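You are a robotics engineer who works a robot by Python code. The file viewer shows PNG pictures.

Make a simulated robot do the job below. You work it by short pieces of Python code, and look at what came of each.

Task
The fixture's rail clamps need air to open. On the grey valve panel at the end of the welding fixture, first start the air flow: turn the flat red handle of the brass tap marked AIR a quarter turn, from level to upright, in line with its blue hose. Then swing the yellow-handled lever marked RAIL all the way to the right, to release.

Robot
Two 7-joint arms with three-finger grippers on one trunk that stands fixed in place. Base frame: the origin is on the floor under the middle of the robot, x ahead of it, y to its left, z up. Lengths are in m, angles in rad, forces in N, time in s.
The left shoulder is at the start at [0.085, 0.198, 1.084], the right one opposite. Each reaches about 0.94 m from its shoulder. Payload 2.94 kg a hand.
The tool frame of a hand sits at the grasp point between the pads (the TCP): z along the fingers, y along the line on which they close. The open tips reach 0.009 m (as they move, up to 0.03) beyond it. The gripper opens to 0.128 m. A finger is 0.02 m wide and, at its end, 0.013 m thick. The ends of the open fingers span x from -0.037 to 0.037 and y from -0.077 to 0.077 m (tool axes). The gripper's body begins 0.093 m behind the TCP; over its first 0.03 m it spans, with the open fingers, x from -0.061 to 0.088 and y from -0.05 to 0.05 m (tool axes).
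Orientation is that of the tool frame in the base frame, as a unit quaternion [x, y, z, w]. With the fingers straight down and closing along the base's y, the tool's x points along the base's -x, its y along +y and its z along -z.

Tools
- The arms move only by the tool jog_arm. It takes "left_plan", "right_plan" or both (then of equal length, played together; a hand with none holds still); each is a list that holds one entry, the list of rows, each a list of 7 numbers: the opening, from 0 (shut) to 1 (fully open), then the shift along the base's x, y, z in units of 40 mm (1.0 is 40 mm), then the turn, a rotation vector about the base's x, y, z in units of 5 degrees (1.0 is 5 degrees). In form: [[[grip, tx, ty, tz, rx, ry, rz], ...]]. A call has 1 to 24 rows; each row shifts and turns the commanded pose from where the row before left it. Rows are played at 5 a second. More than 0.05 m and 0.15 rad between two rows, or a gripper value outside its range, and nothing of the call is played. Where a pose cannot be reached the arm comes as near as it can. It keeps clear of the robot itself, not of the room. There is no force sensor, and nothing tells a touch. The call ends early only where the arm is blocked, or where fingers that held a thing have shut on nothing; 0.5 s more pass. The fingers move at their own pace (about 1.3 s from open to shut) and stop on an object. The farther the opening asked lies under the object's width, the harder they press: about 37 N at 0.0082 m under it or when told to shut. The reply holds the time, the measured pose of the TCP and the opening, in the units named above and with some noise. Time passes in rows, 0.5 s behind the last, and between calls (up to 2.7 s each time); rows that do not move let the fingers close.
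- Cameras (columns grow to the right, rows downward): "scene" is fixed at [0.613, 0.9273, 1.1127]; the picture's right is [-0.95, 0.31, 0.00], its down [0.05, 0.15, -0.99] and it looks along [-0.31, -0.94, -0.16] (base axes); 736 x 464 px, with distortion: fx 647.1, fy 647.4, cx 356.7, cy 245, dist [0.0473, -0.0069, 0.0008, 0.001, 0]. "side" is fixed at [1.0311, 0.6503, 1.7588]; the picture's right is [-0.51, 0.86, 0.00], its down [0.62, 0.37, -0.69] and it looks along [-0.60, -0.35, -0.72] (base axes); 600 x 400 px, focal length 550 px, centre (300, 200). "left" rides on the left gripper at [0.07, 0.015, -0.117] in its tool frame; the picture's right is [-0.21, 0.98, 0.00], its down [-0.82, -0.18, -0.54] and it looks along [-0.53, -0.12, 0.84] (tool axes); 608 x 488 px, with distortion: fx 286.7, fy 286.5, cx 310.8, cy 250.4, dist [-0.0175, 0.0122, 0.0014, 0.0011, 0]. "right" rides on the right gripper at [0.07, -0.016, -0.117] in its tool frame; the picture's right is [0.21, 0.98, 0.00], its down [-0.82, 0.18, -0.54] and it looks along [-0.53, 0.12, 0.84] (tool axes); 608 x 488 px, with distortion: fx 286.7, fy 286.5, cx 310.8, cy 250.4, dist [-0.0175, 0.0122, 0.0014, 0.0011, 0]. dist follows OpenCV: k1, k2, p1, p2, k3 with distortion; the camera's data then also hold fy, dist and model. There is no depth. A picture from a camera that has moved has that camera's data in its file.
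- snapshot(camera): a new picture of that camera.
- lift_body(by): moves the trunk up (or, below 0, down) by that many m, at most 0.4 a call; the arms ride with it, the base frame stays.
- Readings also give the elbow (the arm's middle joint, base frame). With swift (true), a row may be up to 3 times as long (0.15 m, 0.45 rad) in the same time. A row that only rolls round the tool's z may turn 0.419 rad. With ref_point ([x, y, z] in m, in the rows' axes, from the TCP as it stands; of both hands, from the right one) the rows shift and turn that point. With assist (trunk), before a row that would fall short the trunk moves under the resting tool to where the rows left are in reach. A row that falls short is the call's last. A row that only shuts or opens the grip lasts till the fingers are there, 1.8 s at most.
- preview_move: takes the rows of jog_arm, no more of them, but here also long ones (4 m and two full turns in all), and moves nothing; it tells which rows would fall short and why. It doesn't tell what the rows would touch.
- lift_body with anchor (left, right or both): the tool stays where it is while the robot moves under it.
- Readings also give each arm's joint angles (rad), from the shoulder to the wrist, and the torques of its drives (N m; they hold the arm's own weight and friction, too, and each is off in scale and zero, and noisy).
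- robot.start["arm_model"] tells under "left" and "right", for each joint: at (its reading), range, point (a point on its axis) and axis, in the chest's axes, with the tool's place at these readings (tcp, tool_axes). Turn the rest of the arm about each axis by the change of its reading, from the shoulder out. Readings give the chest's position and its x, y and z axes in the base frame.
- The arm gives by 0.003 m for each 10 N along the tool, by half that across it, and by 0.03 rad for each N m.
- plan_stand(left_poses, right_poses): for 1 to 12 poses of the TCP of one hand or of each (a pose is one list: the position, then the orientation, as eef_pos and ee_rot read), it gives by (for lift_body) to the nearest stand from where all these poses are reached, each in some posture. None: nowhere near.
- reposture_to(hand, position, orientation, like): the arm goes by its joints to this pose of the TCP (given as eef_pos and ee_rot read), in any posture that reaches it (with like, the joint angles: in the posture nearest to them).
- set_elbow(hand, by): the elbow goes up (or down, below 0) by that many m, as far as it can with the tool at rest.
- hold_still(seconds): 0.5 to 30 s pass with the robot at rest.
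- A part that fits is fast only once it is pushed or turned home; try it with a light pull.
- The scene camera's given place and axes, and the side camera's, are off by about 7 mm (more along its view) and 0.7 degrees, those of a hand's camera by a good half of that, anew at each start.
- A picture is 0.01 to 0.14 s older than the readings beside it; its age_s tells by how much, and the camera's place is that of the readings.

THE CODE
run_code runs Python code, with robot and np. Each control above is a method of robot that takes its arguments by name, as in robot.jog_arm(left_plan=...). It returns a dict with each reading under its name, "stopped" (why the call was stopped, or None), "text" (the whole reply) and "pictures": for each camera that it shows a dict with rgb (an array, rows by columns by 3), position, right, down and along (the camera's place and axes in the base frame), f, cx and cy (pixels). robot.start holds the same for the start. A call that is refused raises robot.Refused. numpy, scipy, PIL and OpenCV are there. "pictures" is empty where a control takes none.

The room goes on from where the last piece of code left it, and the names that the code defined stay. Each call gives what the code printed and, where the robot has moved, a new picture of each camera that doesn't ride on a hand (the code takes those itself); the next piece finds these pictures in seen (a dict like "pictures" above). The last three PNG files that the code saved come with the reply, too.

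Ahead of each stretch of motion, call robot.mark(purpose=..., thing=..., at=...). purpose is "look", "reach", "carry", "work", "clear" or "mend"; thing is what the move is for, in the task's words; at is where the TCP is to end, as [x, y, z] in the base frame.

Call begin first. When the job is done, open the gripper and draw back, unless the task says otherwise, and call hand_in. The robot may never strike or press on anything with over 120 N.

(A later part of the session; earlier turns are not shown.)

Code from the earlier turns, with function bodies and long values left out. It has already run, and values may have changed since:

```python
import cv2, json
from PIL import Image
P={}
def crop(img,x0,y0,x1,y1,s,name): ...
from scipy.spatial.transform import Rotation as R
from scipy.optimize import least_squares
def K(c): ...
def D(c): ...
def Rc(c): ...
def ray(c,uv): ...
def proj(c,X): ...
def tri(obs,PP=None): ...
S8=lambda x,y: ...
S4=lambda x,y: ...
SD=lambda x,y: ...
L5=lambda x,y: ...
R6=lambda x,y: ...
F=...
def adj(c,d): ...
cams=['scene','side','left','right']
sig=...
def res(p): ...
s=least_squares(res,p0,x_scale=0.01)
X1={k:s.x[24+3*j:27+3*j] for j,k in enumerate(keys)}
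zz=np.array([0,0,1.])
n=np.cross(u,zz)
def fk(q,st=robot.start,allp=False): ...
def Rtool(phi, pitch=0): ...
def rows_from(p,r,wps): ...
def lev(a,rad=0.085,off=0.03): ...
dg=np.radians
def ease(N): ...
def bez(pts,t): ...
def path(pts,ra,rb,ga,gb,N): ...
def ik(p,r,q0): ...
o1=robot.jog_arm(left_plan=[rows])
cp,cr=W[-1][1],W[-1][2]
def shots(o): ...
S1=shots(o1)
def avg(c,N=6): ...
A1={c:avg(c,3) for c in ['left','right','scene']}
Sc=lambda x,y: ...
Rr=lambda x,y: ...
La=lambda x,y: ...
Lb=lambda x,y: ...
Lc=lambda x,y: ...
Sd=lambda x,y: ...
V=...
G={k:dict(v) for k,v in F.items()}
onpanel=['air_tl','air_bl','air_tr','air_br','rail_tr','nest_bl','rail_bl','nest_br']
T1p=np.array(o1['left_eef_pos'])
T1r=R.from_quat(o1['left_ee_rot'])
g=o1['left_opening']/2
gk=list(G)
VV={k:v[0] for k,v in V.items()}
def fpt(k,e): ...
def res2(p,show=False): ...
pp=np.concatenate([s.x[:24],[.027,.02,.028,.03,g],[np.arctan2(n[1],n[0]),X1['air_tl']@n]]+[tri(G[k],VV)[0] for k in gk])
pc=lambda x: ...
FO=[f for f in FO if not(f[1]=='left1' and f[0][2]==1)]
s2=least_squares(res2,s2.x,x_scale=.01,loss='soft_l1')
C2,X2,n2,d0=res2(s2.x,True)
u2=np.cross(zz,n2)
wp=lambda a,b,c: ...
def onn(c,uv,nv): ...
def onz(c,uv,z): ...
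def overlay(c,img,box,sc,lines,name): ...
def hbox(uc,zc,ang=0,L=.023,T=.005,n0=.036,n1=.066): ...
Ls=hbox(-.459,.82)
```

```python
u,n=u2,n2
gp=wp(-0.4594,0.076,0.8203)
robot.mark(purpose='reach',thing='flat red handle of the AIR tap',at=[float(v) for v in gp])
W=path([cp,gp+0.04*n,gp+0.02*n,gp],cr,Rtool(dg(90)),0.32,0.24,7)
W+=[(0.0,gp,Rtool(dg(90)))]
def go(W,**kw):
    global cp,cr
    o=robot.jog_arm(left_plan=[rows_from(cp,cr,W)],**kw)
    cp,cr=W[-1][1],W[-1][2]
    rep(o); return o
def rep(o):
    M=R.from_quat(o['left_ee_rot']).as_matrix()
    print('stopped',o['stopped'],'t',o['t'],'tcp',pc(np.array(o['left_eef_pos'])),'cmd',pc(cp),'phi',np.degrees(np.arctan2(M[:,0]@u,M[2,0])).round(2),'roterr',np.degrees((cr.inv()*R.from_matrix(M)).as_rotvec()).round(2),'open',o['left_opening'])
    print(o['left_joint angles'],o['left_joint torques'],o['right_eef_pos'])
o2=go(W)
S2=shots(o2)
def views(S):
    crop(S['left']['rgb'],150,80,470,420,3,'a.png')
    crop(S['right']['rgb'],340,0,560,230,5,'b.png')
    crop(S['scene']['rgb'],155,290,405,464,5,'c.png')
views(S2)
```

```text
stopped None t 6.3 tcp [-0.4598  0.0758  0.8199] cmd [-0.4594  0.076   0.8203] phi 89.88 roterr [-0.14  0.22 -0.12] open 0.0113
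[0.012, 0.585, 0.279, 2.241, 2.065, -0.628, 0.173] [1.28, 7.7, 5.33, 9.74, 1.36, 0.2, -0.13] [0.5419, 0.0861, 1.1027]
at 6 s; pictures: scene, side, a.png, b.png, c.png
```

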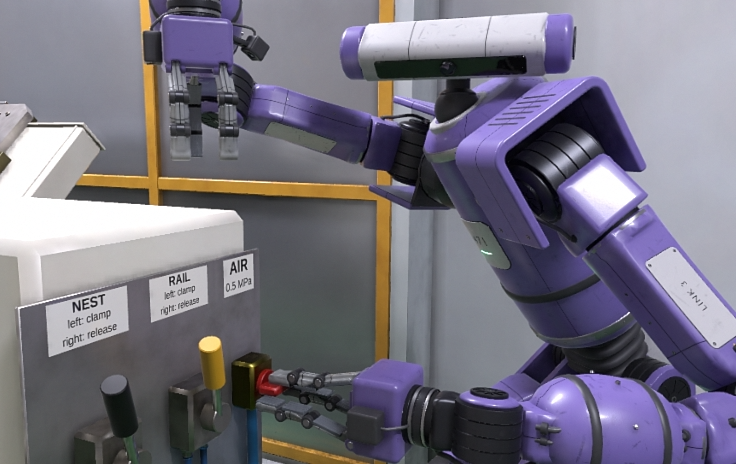

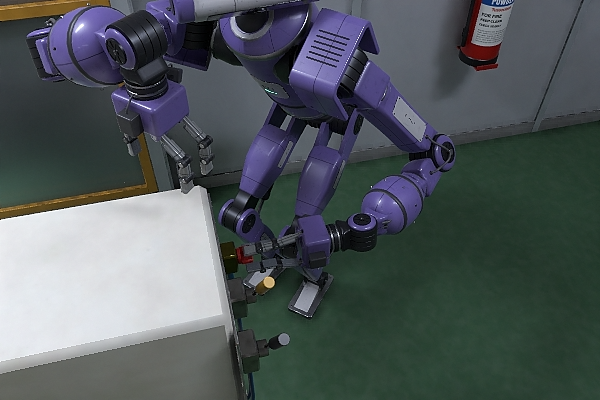

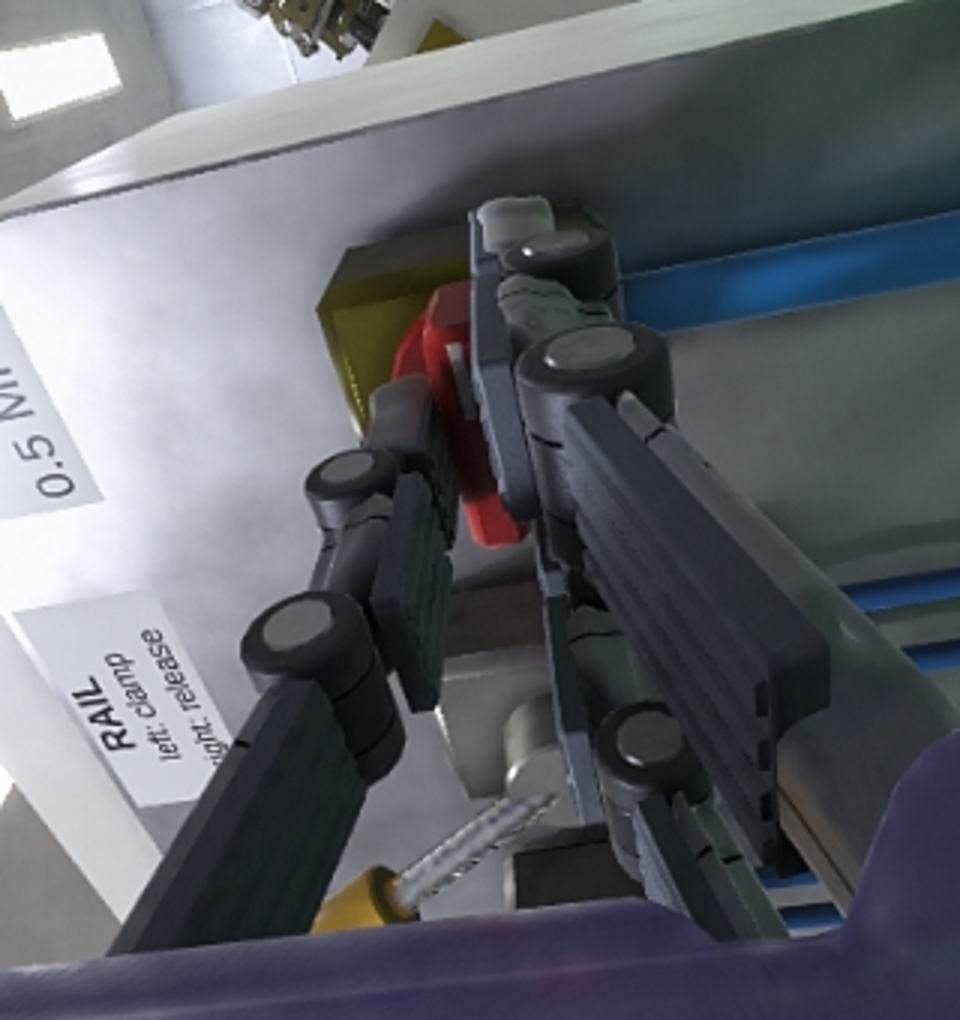

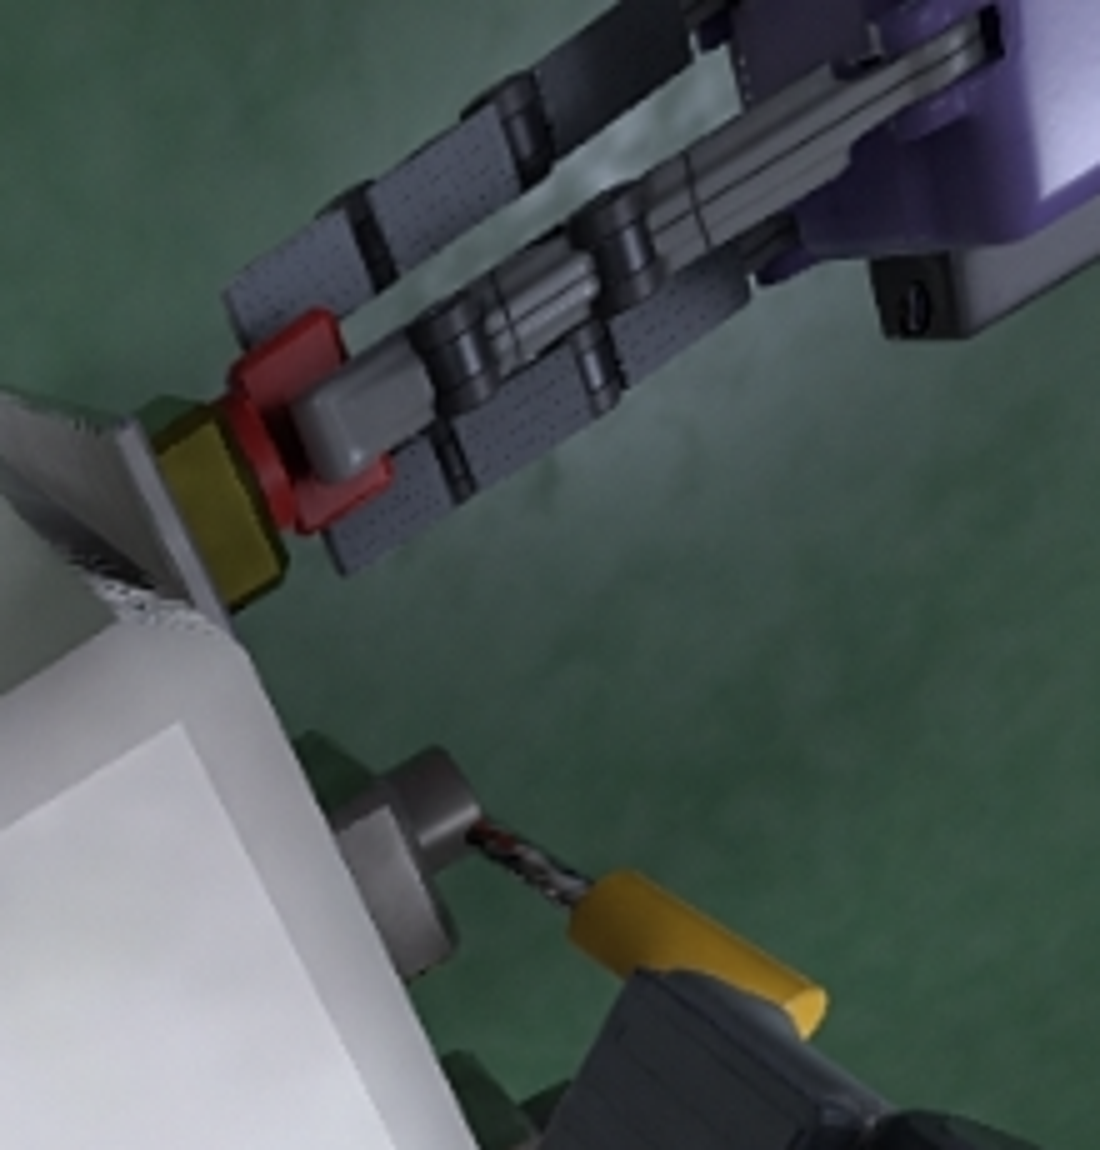

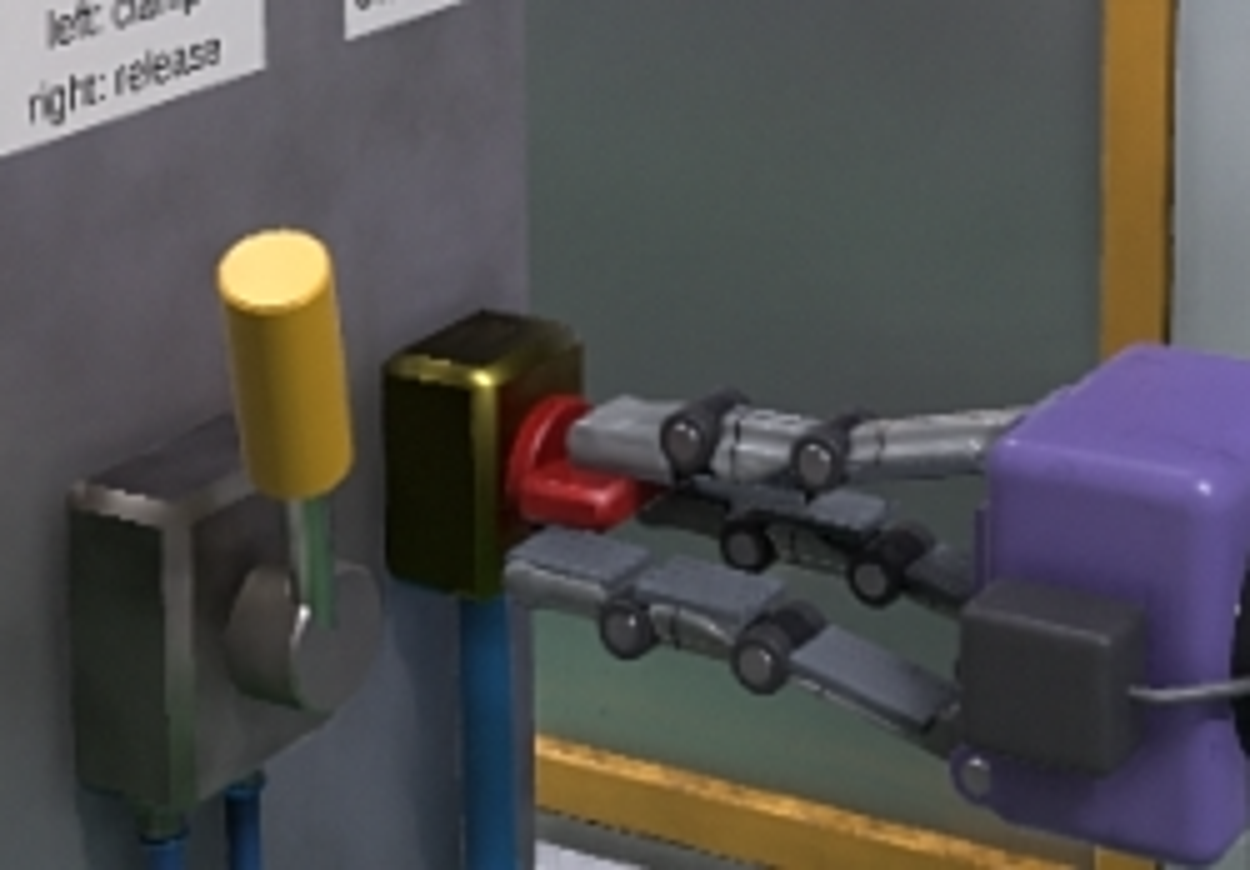

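```python
r=robot.snapshot(camera='scene');print(r['text'])
S2=shots(r)
crop(S2['scene']['rgb'],225,345,345,435,10,'a.png')
crop(S2['left']['rgb'],250,130,380,300,7,'b.png')
```

```text
taken
at 6 s; pictures: a.png, b.png
```

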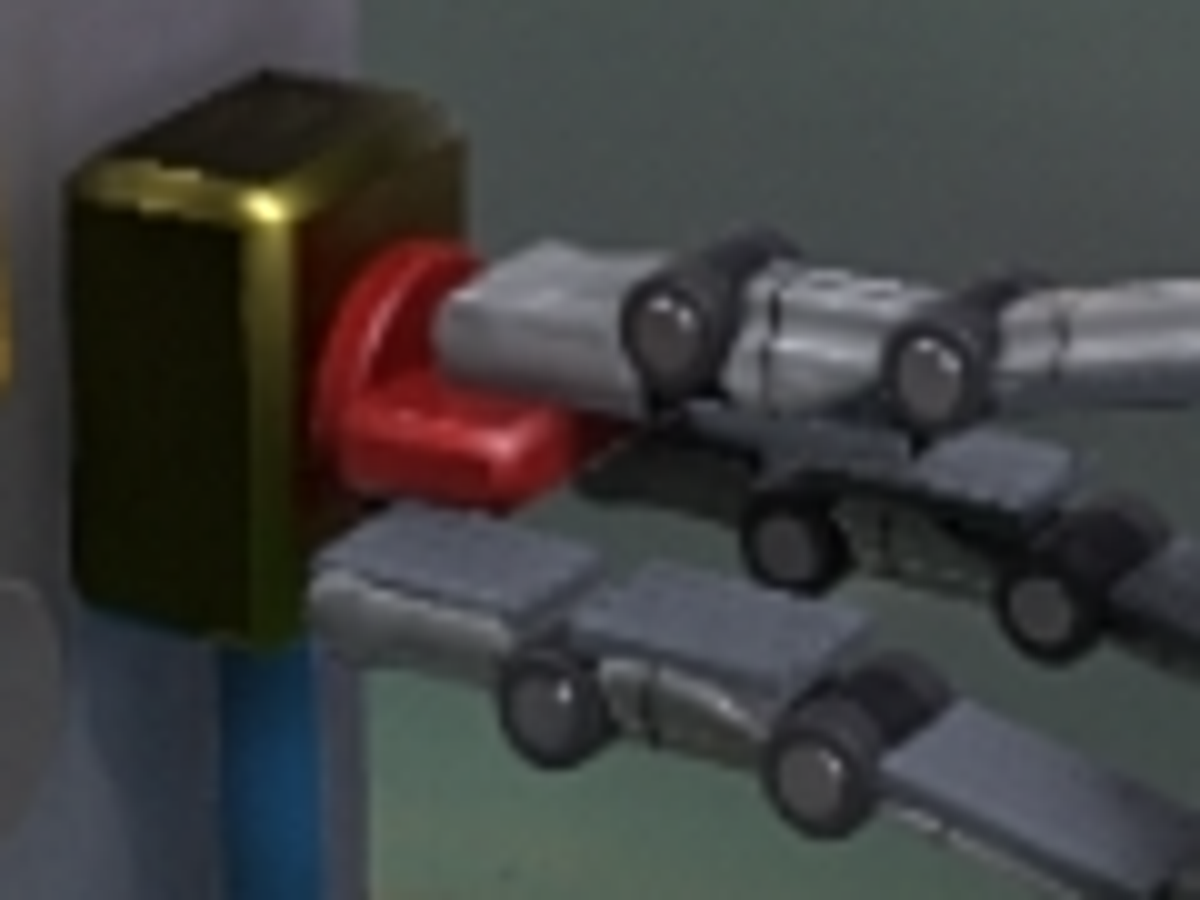

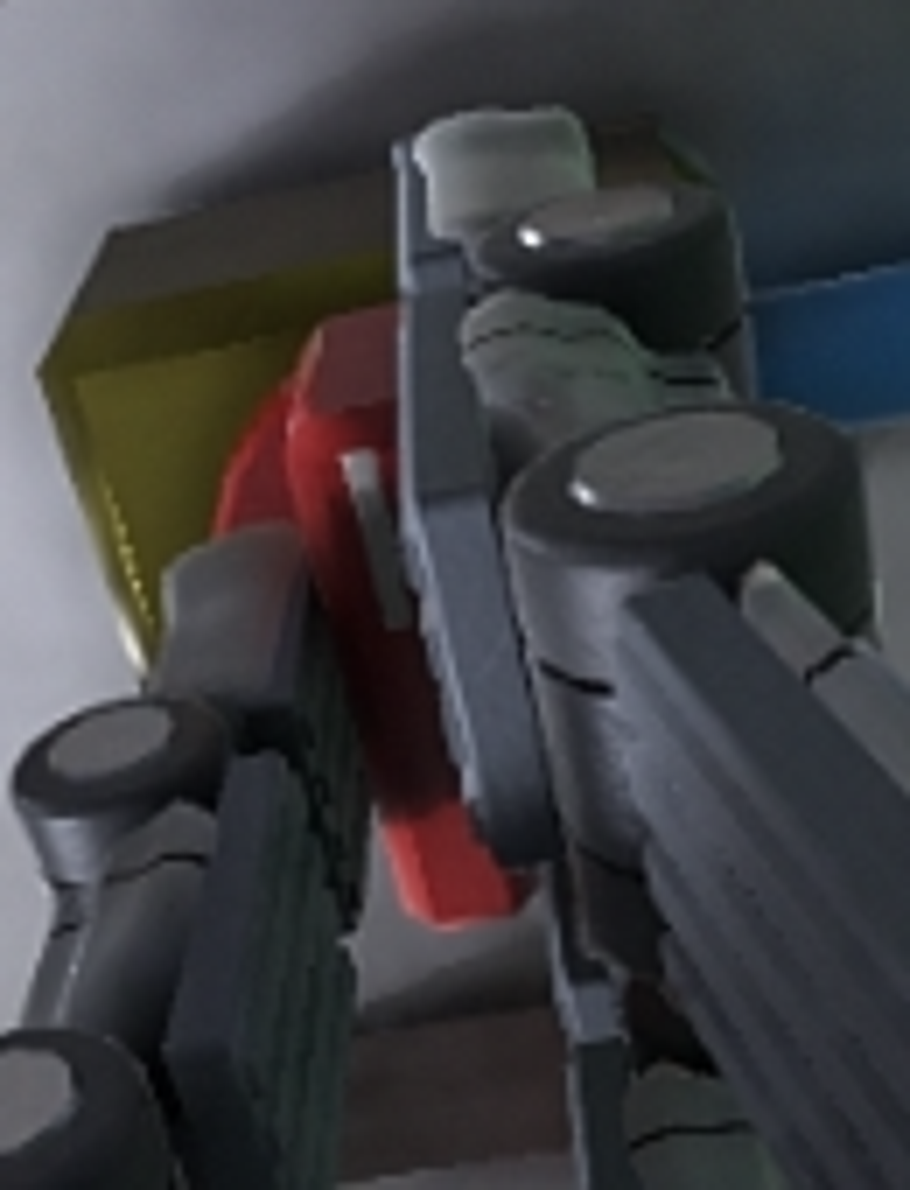

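```python
robot.mark(purpose='work',thing='flat red handle of the AIR tap',at=[float(v) for v in gp])
o3=go([(0.0,gp,Rtool(dg(a))) for a in (87,83.5,80)])
S3=shots(o3)
crop(S3['scene']['rgb'],225,345,345,435,10,'a.png')
crop(S3['left']['rgb'],250,130,380,300,7,'b.png')
crop(S3['right']['rgb'],340,0,560,230,5,'c.png')
```

```text
stopped None t 7.3 tcp [-0.4598  0.0758  0.8197] cmd [-0.4594  0.076   0.8203] phi 80.54 roterr [-0.08  0.2   0.54] open 0.0113
[0.003, 0.616, 0.264, 2.239, 2.105, -0.597, 0.311] [0.21, 8.79, 3.46, 9.74, 1.15, -0.54, 0.17] [0.5419, 0.0863, 1.1026]
at 7 s; pictures: scene, side, a.png, b.png, c.png
```

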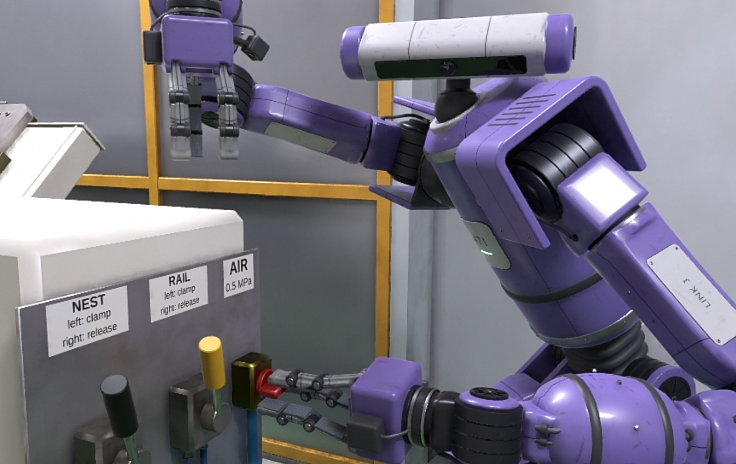

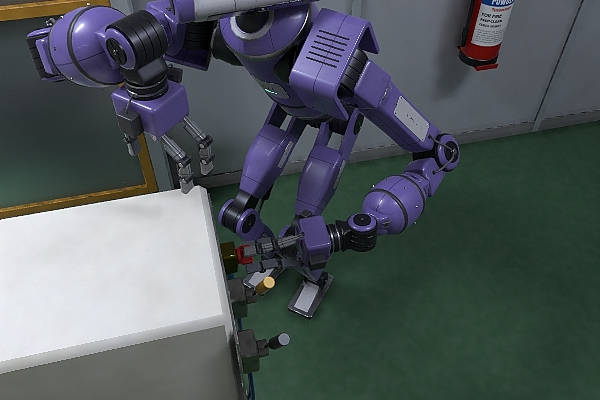

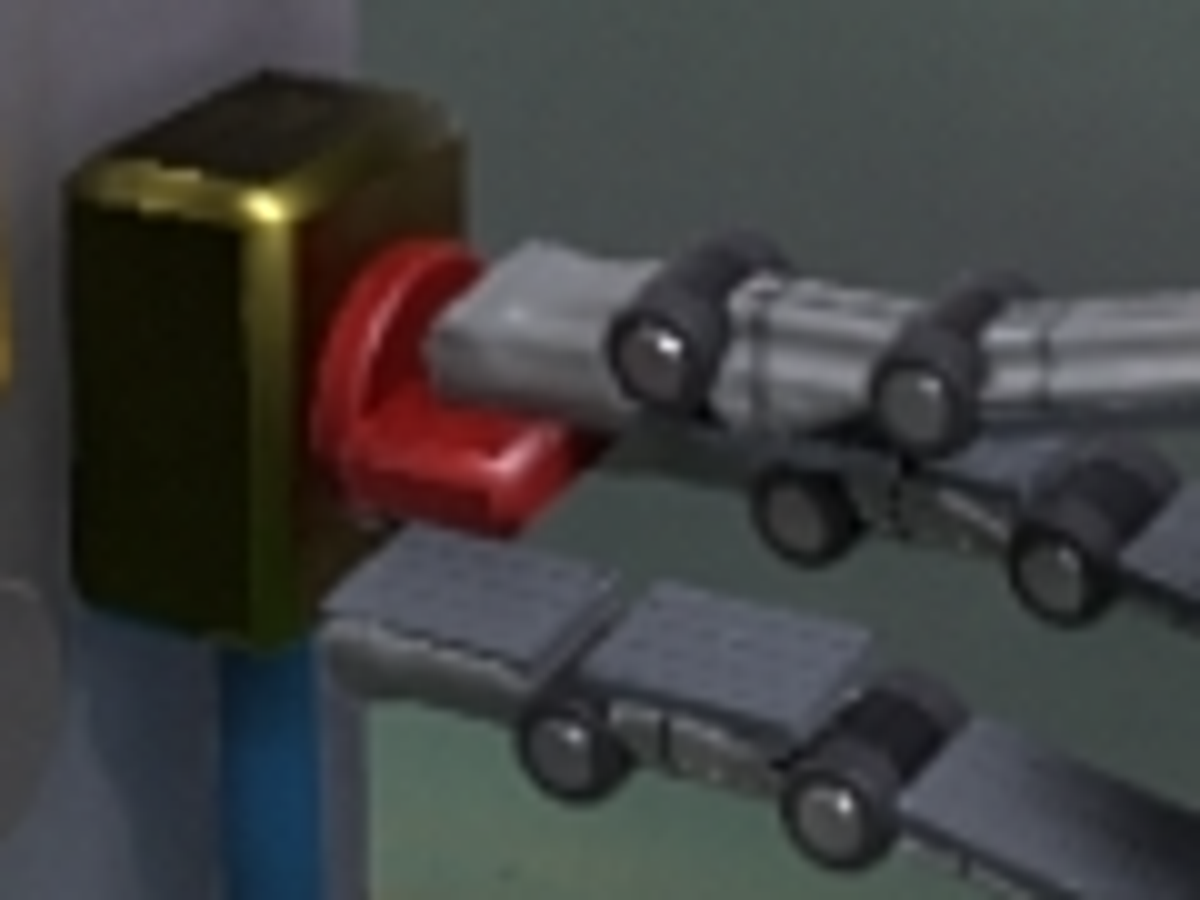

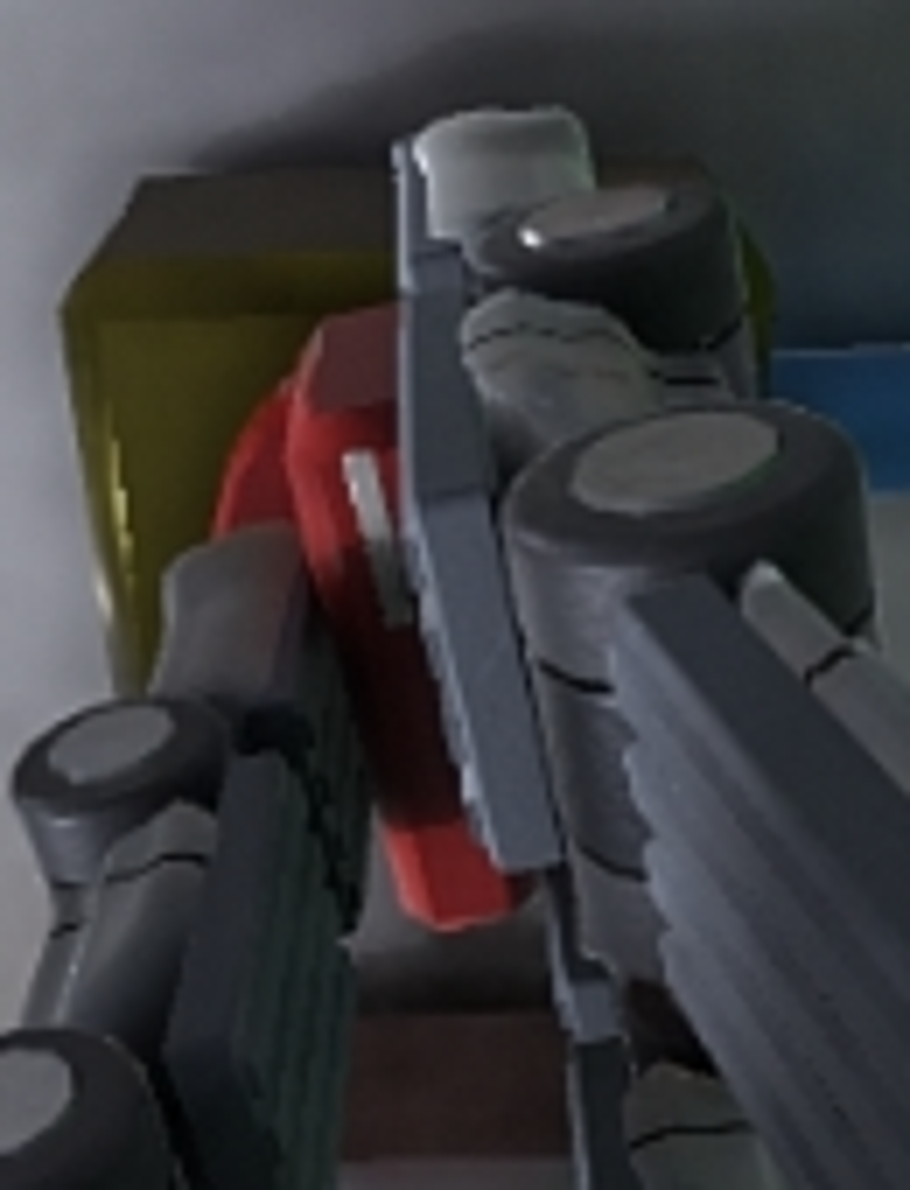

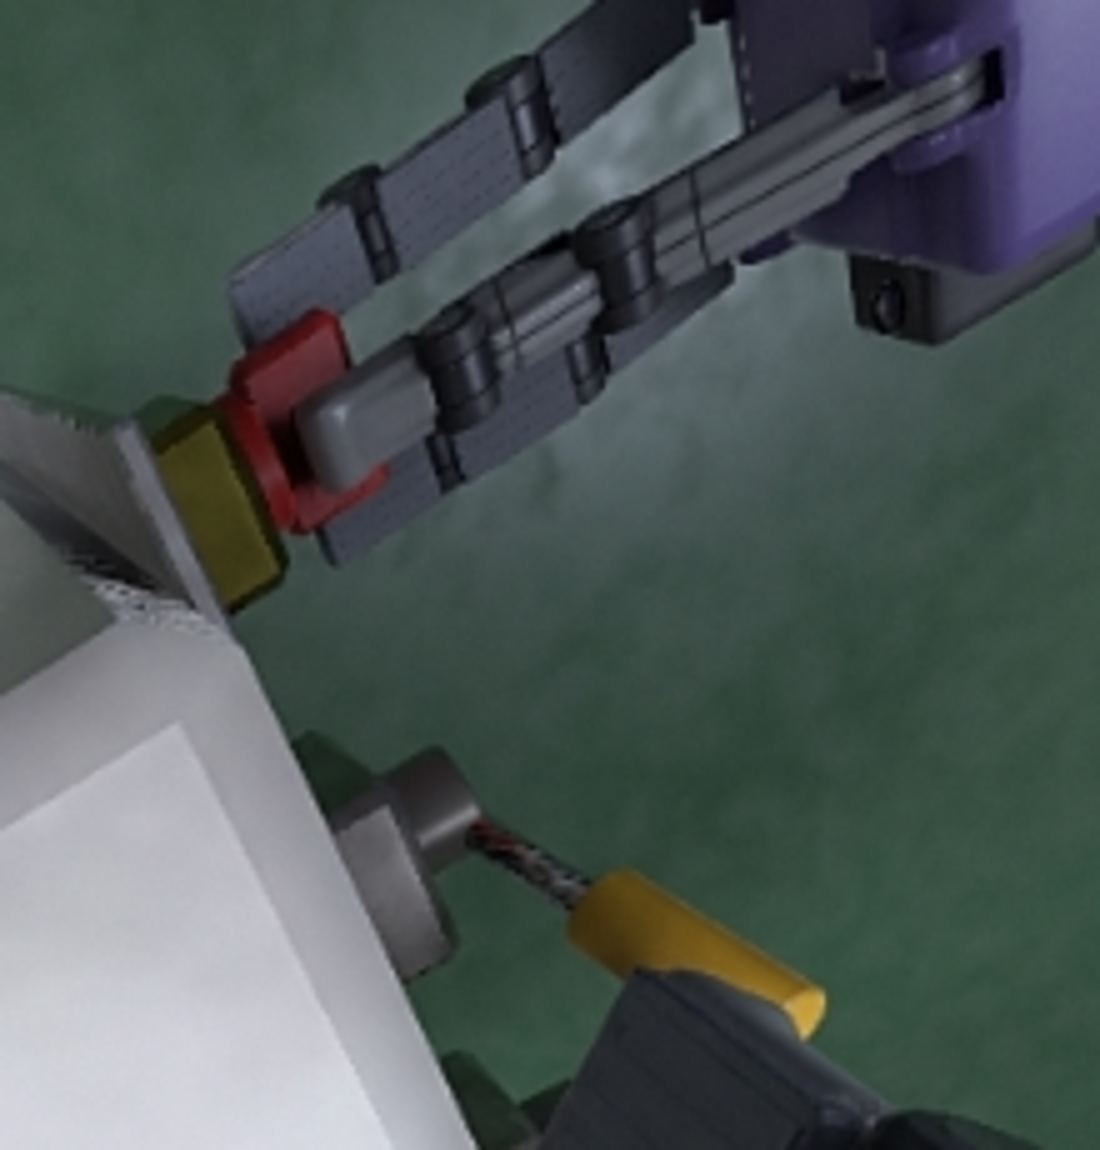

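```python
o4=go([(0.0,gp,Rtool(dg(80-80.8*t))) for t in ease(14)])
S4=shots(o4)
views(S4)
```

```text
stopped None t 10.5 tcp [-0.4588  0.0762  0.8193] cmd [-0.4594  0.076   0.8203] phi -0.12 roterr [-0.55 -0.3   0.68] open 0.0113
[-0.044, 0.827, 0.154, 2.236, 2.473, -0.424, 1.4] [1.79, 9.39, 8.18, 9.41, 1.48, 0.32, 0.33] [0.542, 0.086, 1.1027]
at 10 s; pictures: scene, side, a.png, b.png, c.png
```

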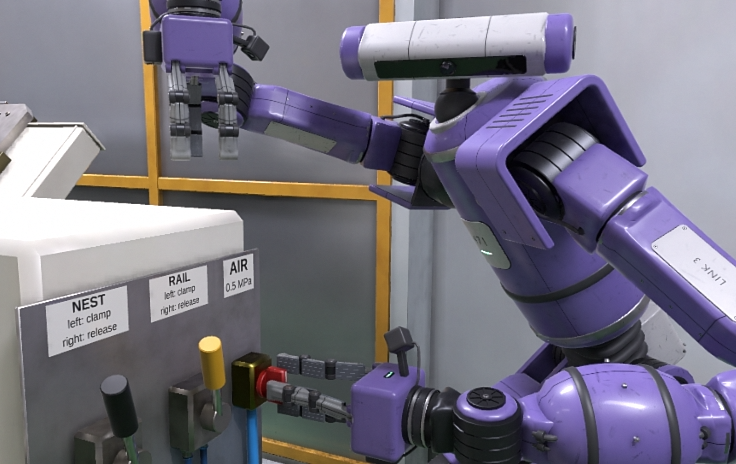

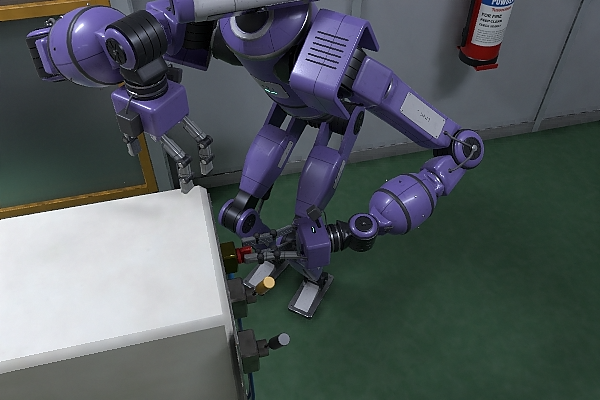

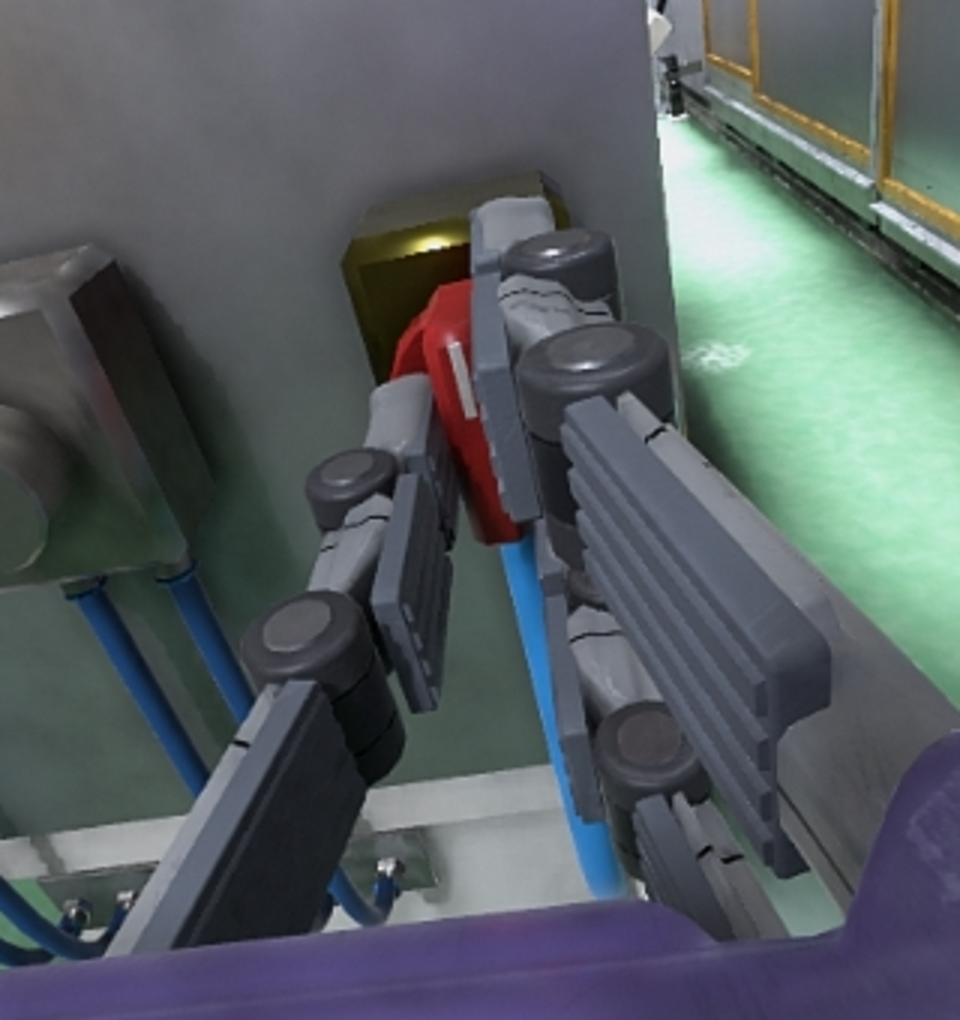

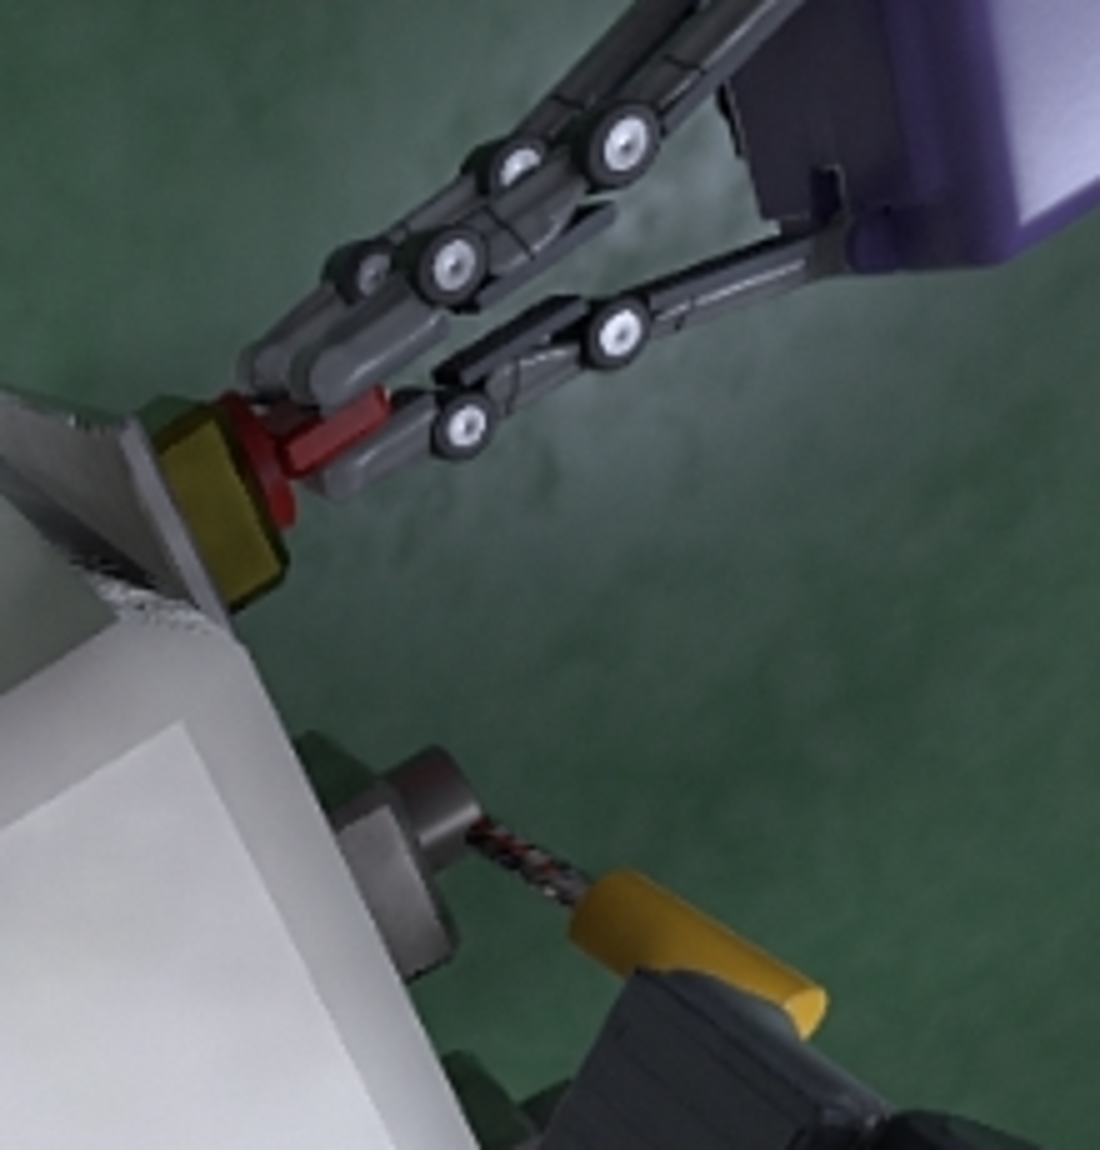

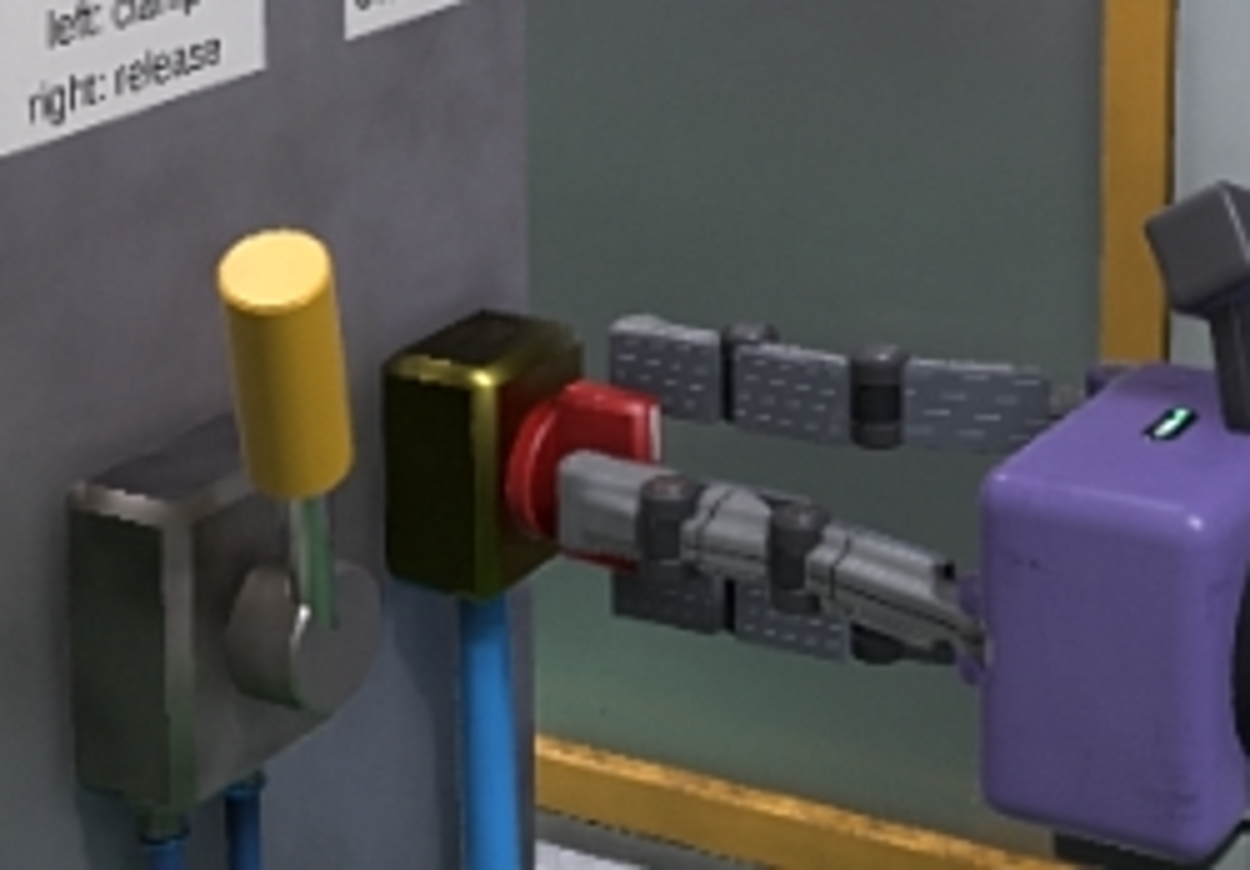

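```python
HU,HZ=-0.5635,0.8202
def lev(a,nv=0.082,rad=0.083): return wp(HU+rad*np.sin(a),nv,HZ+0.0005+rad*np.cos(a))
bk=wp(-0.461,0.118,0.822)
Wc=[(0.2,gp,cr)]+path([gp,gp+0.025*n,bk],cr,Rtool(dg(-2)),0.2,0.36,5)
a0=dg(-25)
Wr=path([bk,wp(-0.50,0.15,0.845),lev(a0,0.165)-0.008*u,lev(a0,0.14),lev(a0)],Wc[-1][2],Rtool(a0),0.36,0.45,14)
def clearance(W):
    out=[]
    segs=[(X2['ybot'],X2['ytop'],0.0115),(X2['ybot']-0.12*u,X2['btop'],0.0115),(wp(-.4597,.061,.803),wp(-.4597,.061,.837),.006)]
    for g_,p,r in W:
        h=g_*0.064
        pts=[[x,sy*(h+t),z] for z in np.linspace(-.05,.029,9) for t in(0,.007,.015) for sy,xs in((1,(-.037,-.027,-.017,.017,.027,.037)),(-1,(-.01,0,.01))) for x in xs]
        Q=p+r.apply(pts);ds=[]
        for a,b,rad in segs:
            t=np.clip((Q-a)@(b-a)/((b-a)@(b-a)),0,1);ds.append(np.linalg.norm(Q-a-t[:,None]*(b-a),axis=1).min()-rad)
        print(pc(p),round(g_,2),np.round(ds,3))
clearance(Wc+Wr)
Ws=[(0.1,lev(dg(a)),Rtool(dg(a))) for a in(-10,10,35)]
print(robot.preview_move(left_plan=[rows_from(cp,cr,Wc+Wr+Ws)])['text'])
```

```text
[-0.4594  0.076   0.8203] 0.2 [0.097 0.213 0.007]
[-0.4594  0.0829  0.8203] 0.23 [0.096 0.211 0.008]
[-0.4596  0.0939  0.8205] 0.28 [0.092 0.208 0.012]
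[-0.46    0.1039  0.821 ] 0.33 [0.09  0.205 0.019]
[-0.4606  0.1131  0.8216] 0.36 [0.089 0.203 0.026]
[-0.461  0.118  0.822] 0.36 [0.09  0.203 0.029]
[-0.4642  0.1204  0.8238] 0.36 [0.087 0.2   0.03 ]
[-0.4744  0.1268  0.8296] 0.37 [0.078 0.189 0.032]
[-0.4917  0.1348  0.8388] 0.38 [0.064 0.172 0.039]
[-0.5125  0.1416  0.8497] 0.39 [0.052 0.152 0.046]
[-0.5331  0.146   0.8603] 0.4 [0.045 0.133 0.056]
[-0.5521  0.1479  0.8701] 0.41 [0.042 0.116 0.067]
[-0.5683  0.1469  0.8786] 0.42 [0.038 0.1   0.078]
[-0.5811  0.1429  0.8853] 0.43 [0.034 0.088 0.085]
[-0.5901  0.136   0.8903] 0.44 [0.029 0.076 0.09 ]
[-0.5956  0.1259  0.8936] 0.45 [0.023 0.067 0.091]
[-0.5981  0.1126  0.8953] 0.45 [0.018 0.06  0.09 ]
[-0.5987  0.098   0.8958] 0.45 [0.017 0.056 0.088]
[-0.5986  0.0864  0.8959] 0.45 [0.017 0.056 0.088]
[-0.5986  0.082   0.8959] 0.45 [0.017 0.056 0.088]
every row is in reach
at 10 s; pictures: scene, side
```

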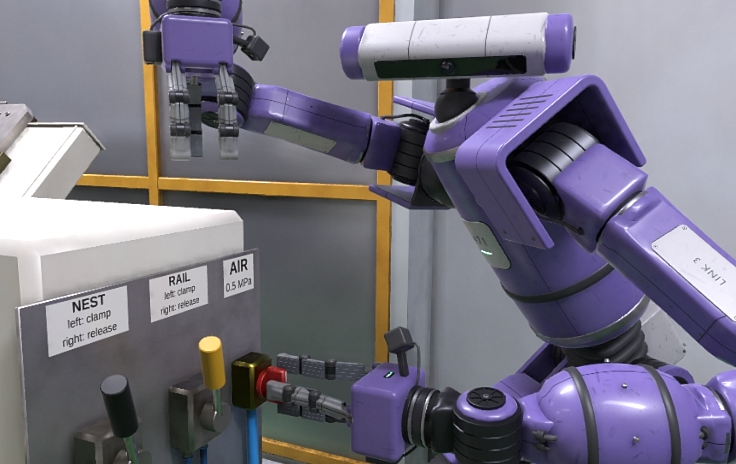

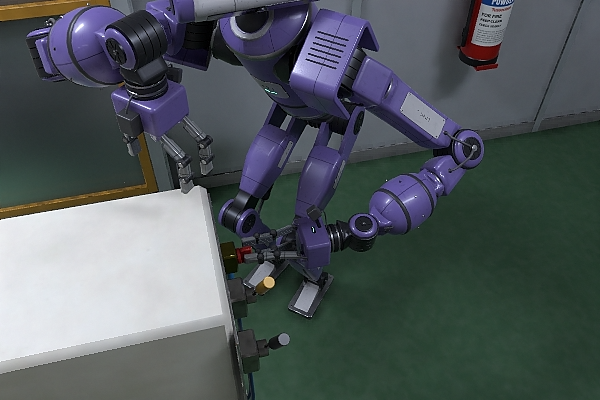

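```python
robot.mark(purpose='clear',thing='flat red handle of the AIR tap',at=[float(v) for v in bk])
o5=go(Wc); S5=shots(o5)
def cal(S): return {k:adj(S[k],s2.x[6*i:6*i+6]) for i,k in enumerate(cams)}
C5=cal(S5)
Ls=hbox(-.4597,.82,ang=np.pi/2,L=.022,n0=.041)+[[wp(-.4597,.0668,.79),wp(-.4597,.0668,.85)]]
overlay(C5['left'],S5['left']['rgb'],(240,110,380,280),7,Ls,'a.png')
overlay(C5['scene'],S5['scene']['rgb'],(225,345,305,415),12,Ls,'b.png')
```

```text
stopped None t 12.4 tcp [-0.4625  0.1194  0.822 ] cmd [-0.461  0.118  0.822] phi -1.63 roterr [ 0.14 -0.11  0.37] open 0.0458
[-0.145, 0.737, 0.288, 2.236, 2.445, -0.571, 1.457] [-1.59, 8.65, 5.89, 8.63, 0.97, -0.46, -0.02] [0.5418, 0.0861, 1.1023]
at 12 s; pictures: scene, side, a.png, b.png
```

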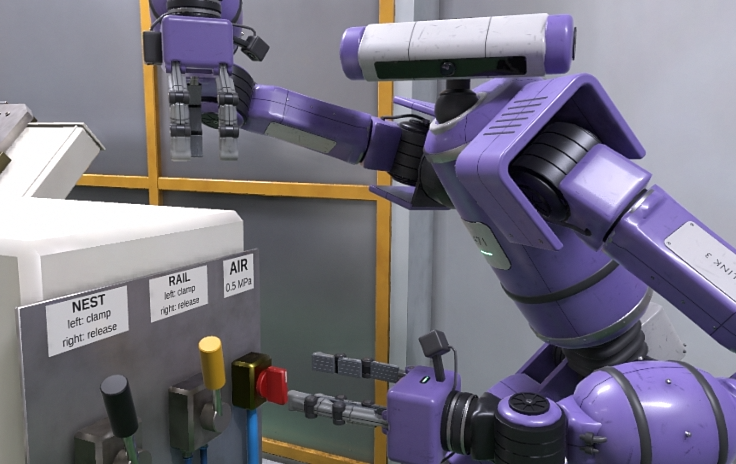

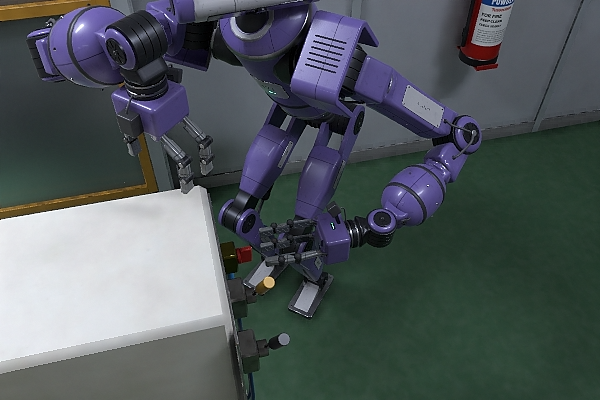

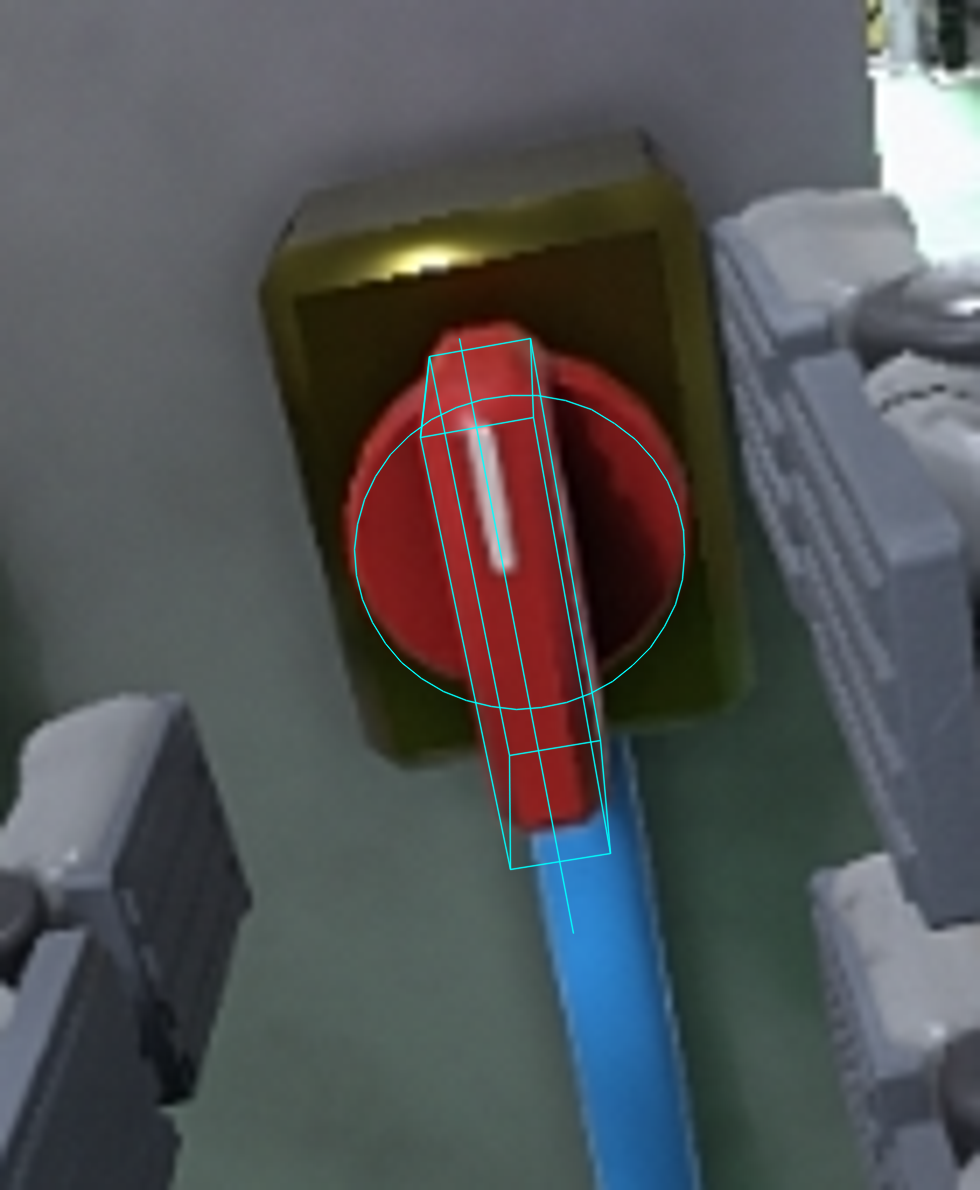

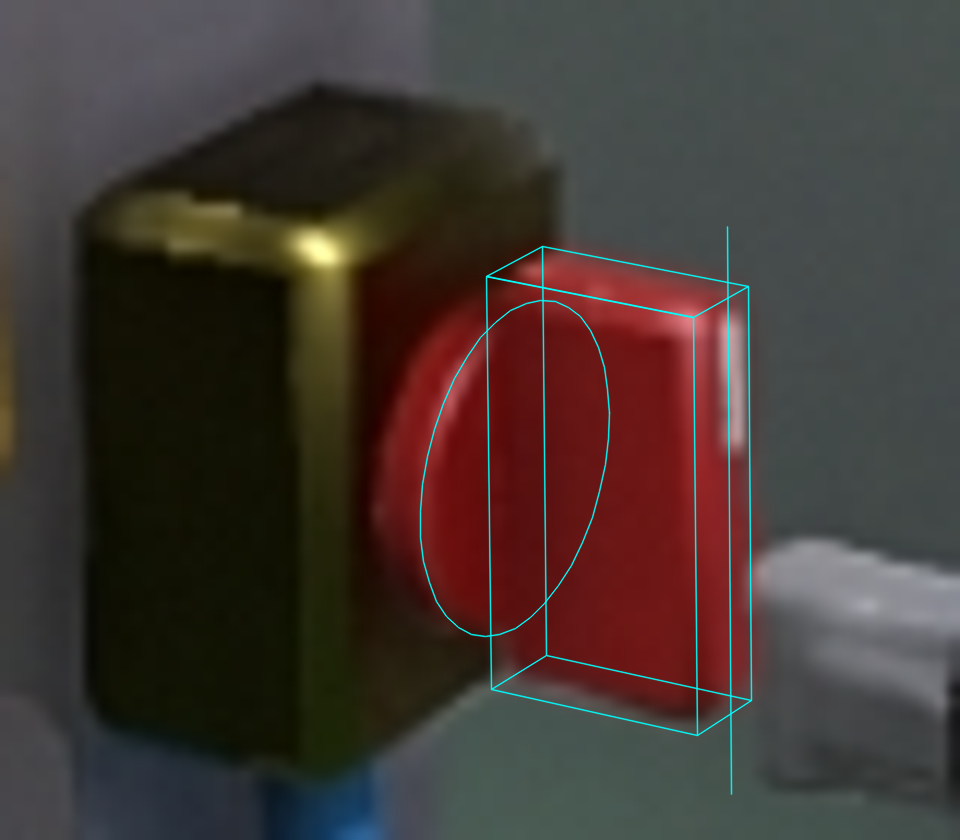

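```python
robot.mark(purpose='reach',thing='yellow-handled lever marked RAIL',at=[float(v) for v in lev(a0)])
o6=go(Wr+[(0.1,Wr[-1][1],Wr[-1][2])]); S6=shots(o6); views(S6)
```

```text
stopped None t 16.6 tcp [-0.5998  0.0821  0.8958] cmd [-0.5986  0.082   0.8959] phi -25.02 roterr [-0.17 -0.05 -0.02] open 0.0215
[0.136, 0.984, 0.4, 1.997, 2.48, -0.611, 2.143] [4.88, 14.37, 8.74, 5.79, 1.03, -0.04, 0.0] [0.5418, 0.0862, 1.1027]
at 17 s; pictures: scene, side, a.png, b.png, c.png
```

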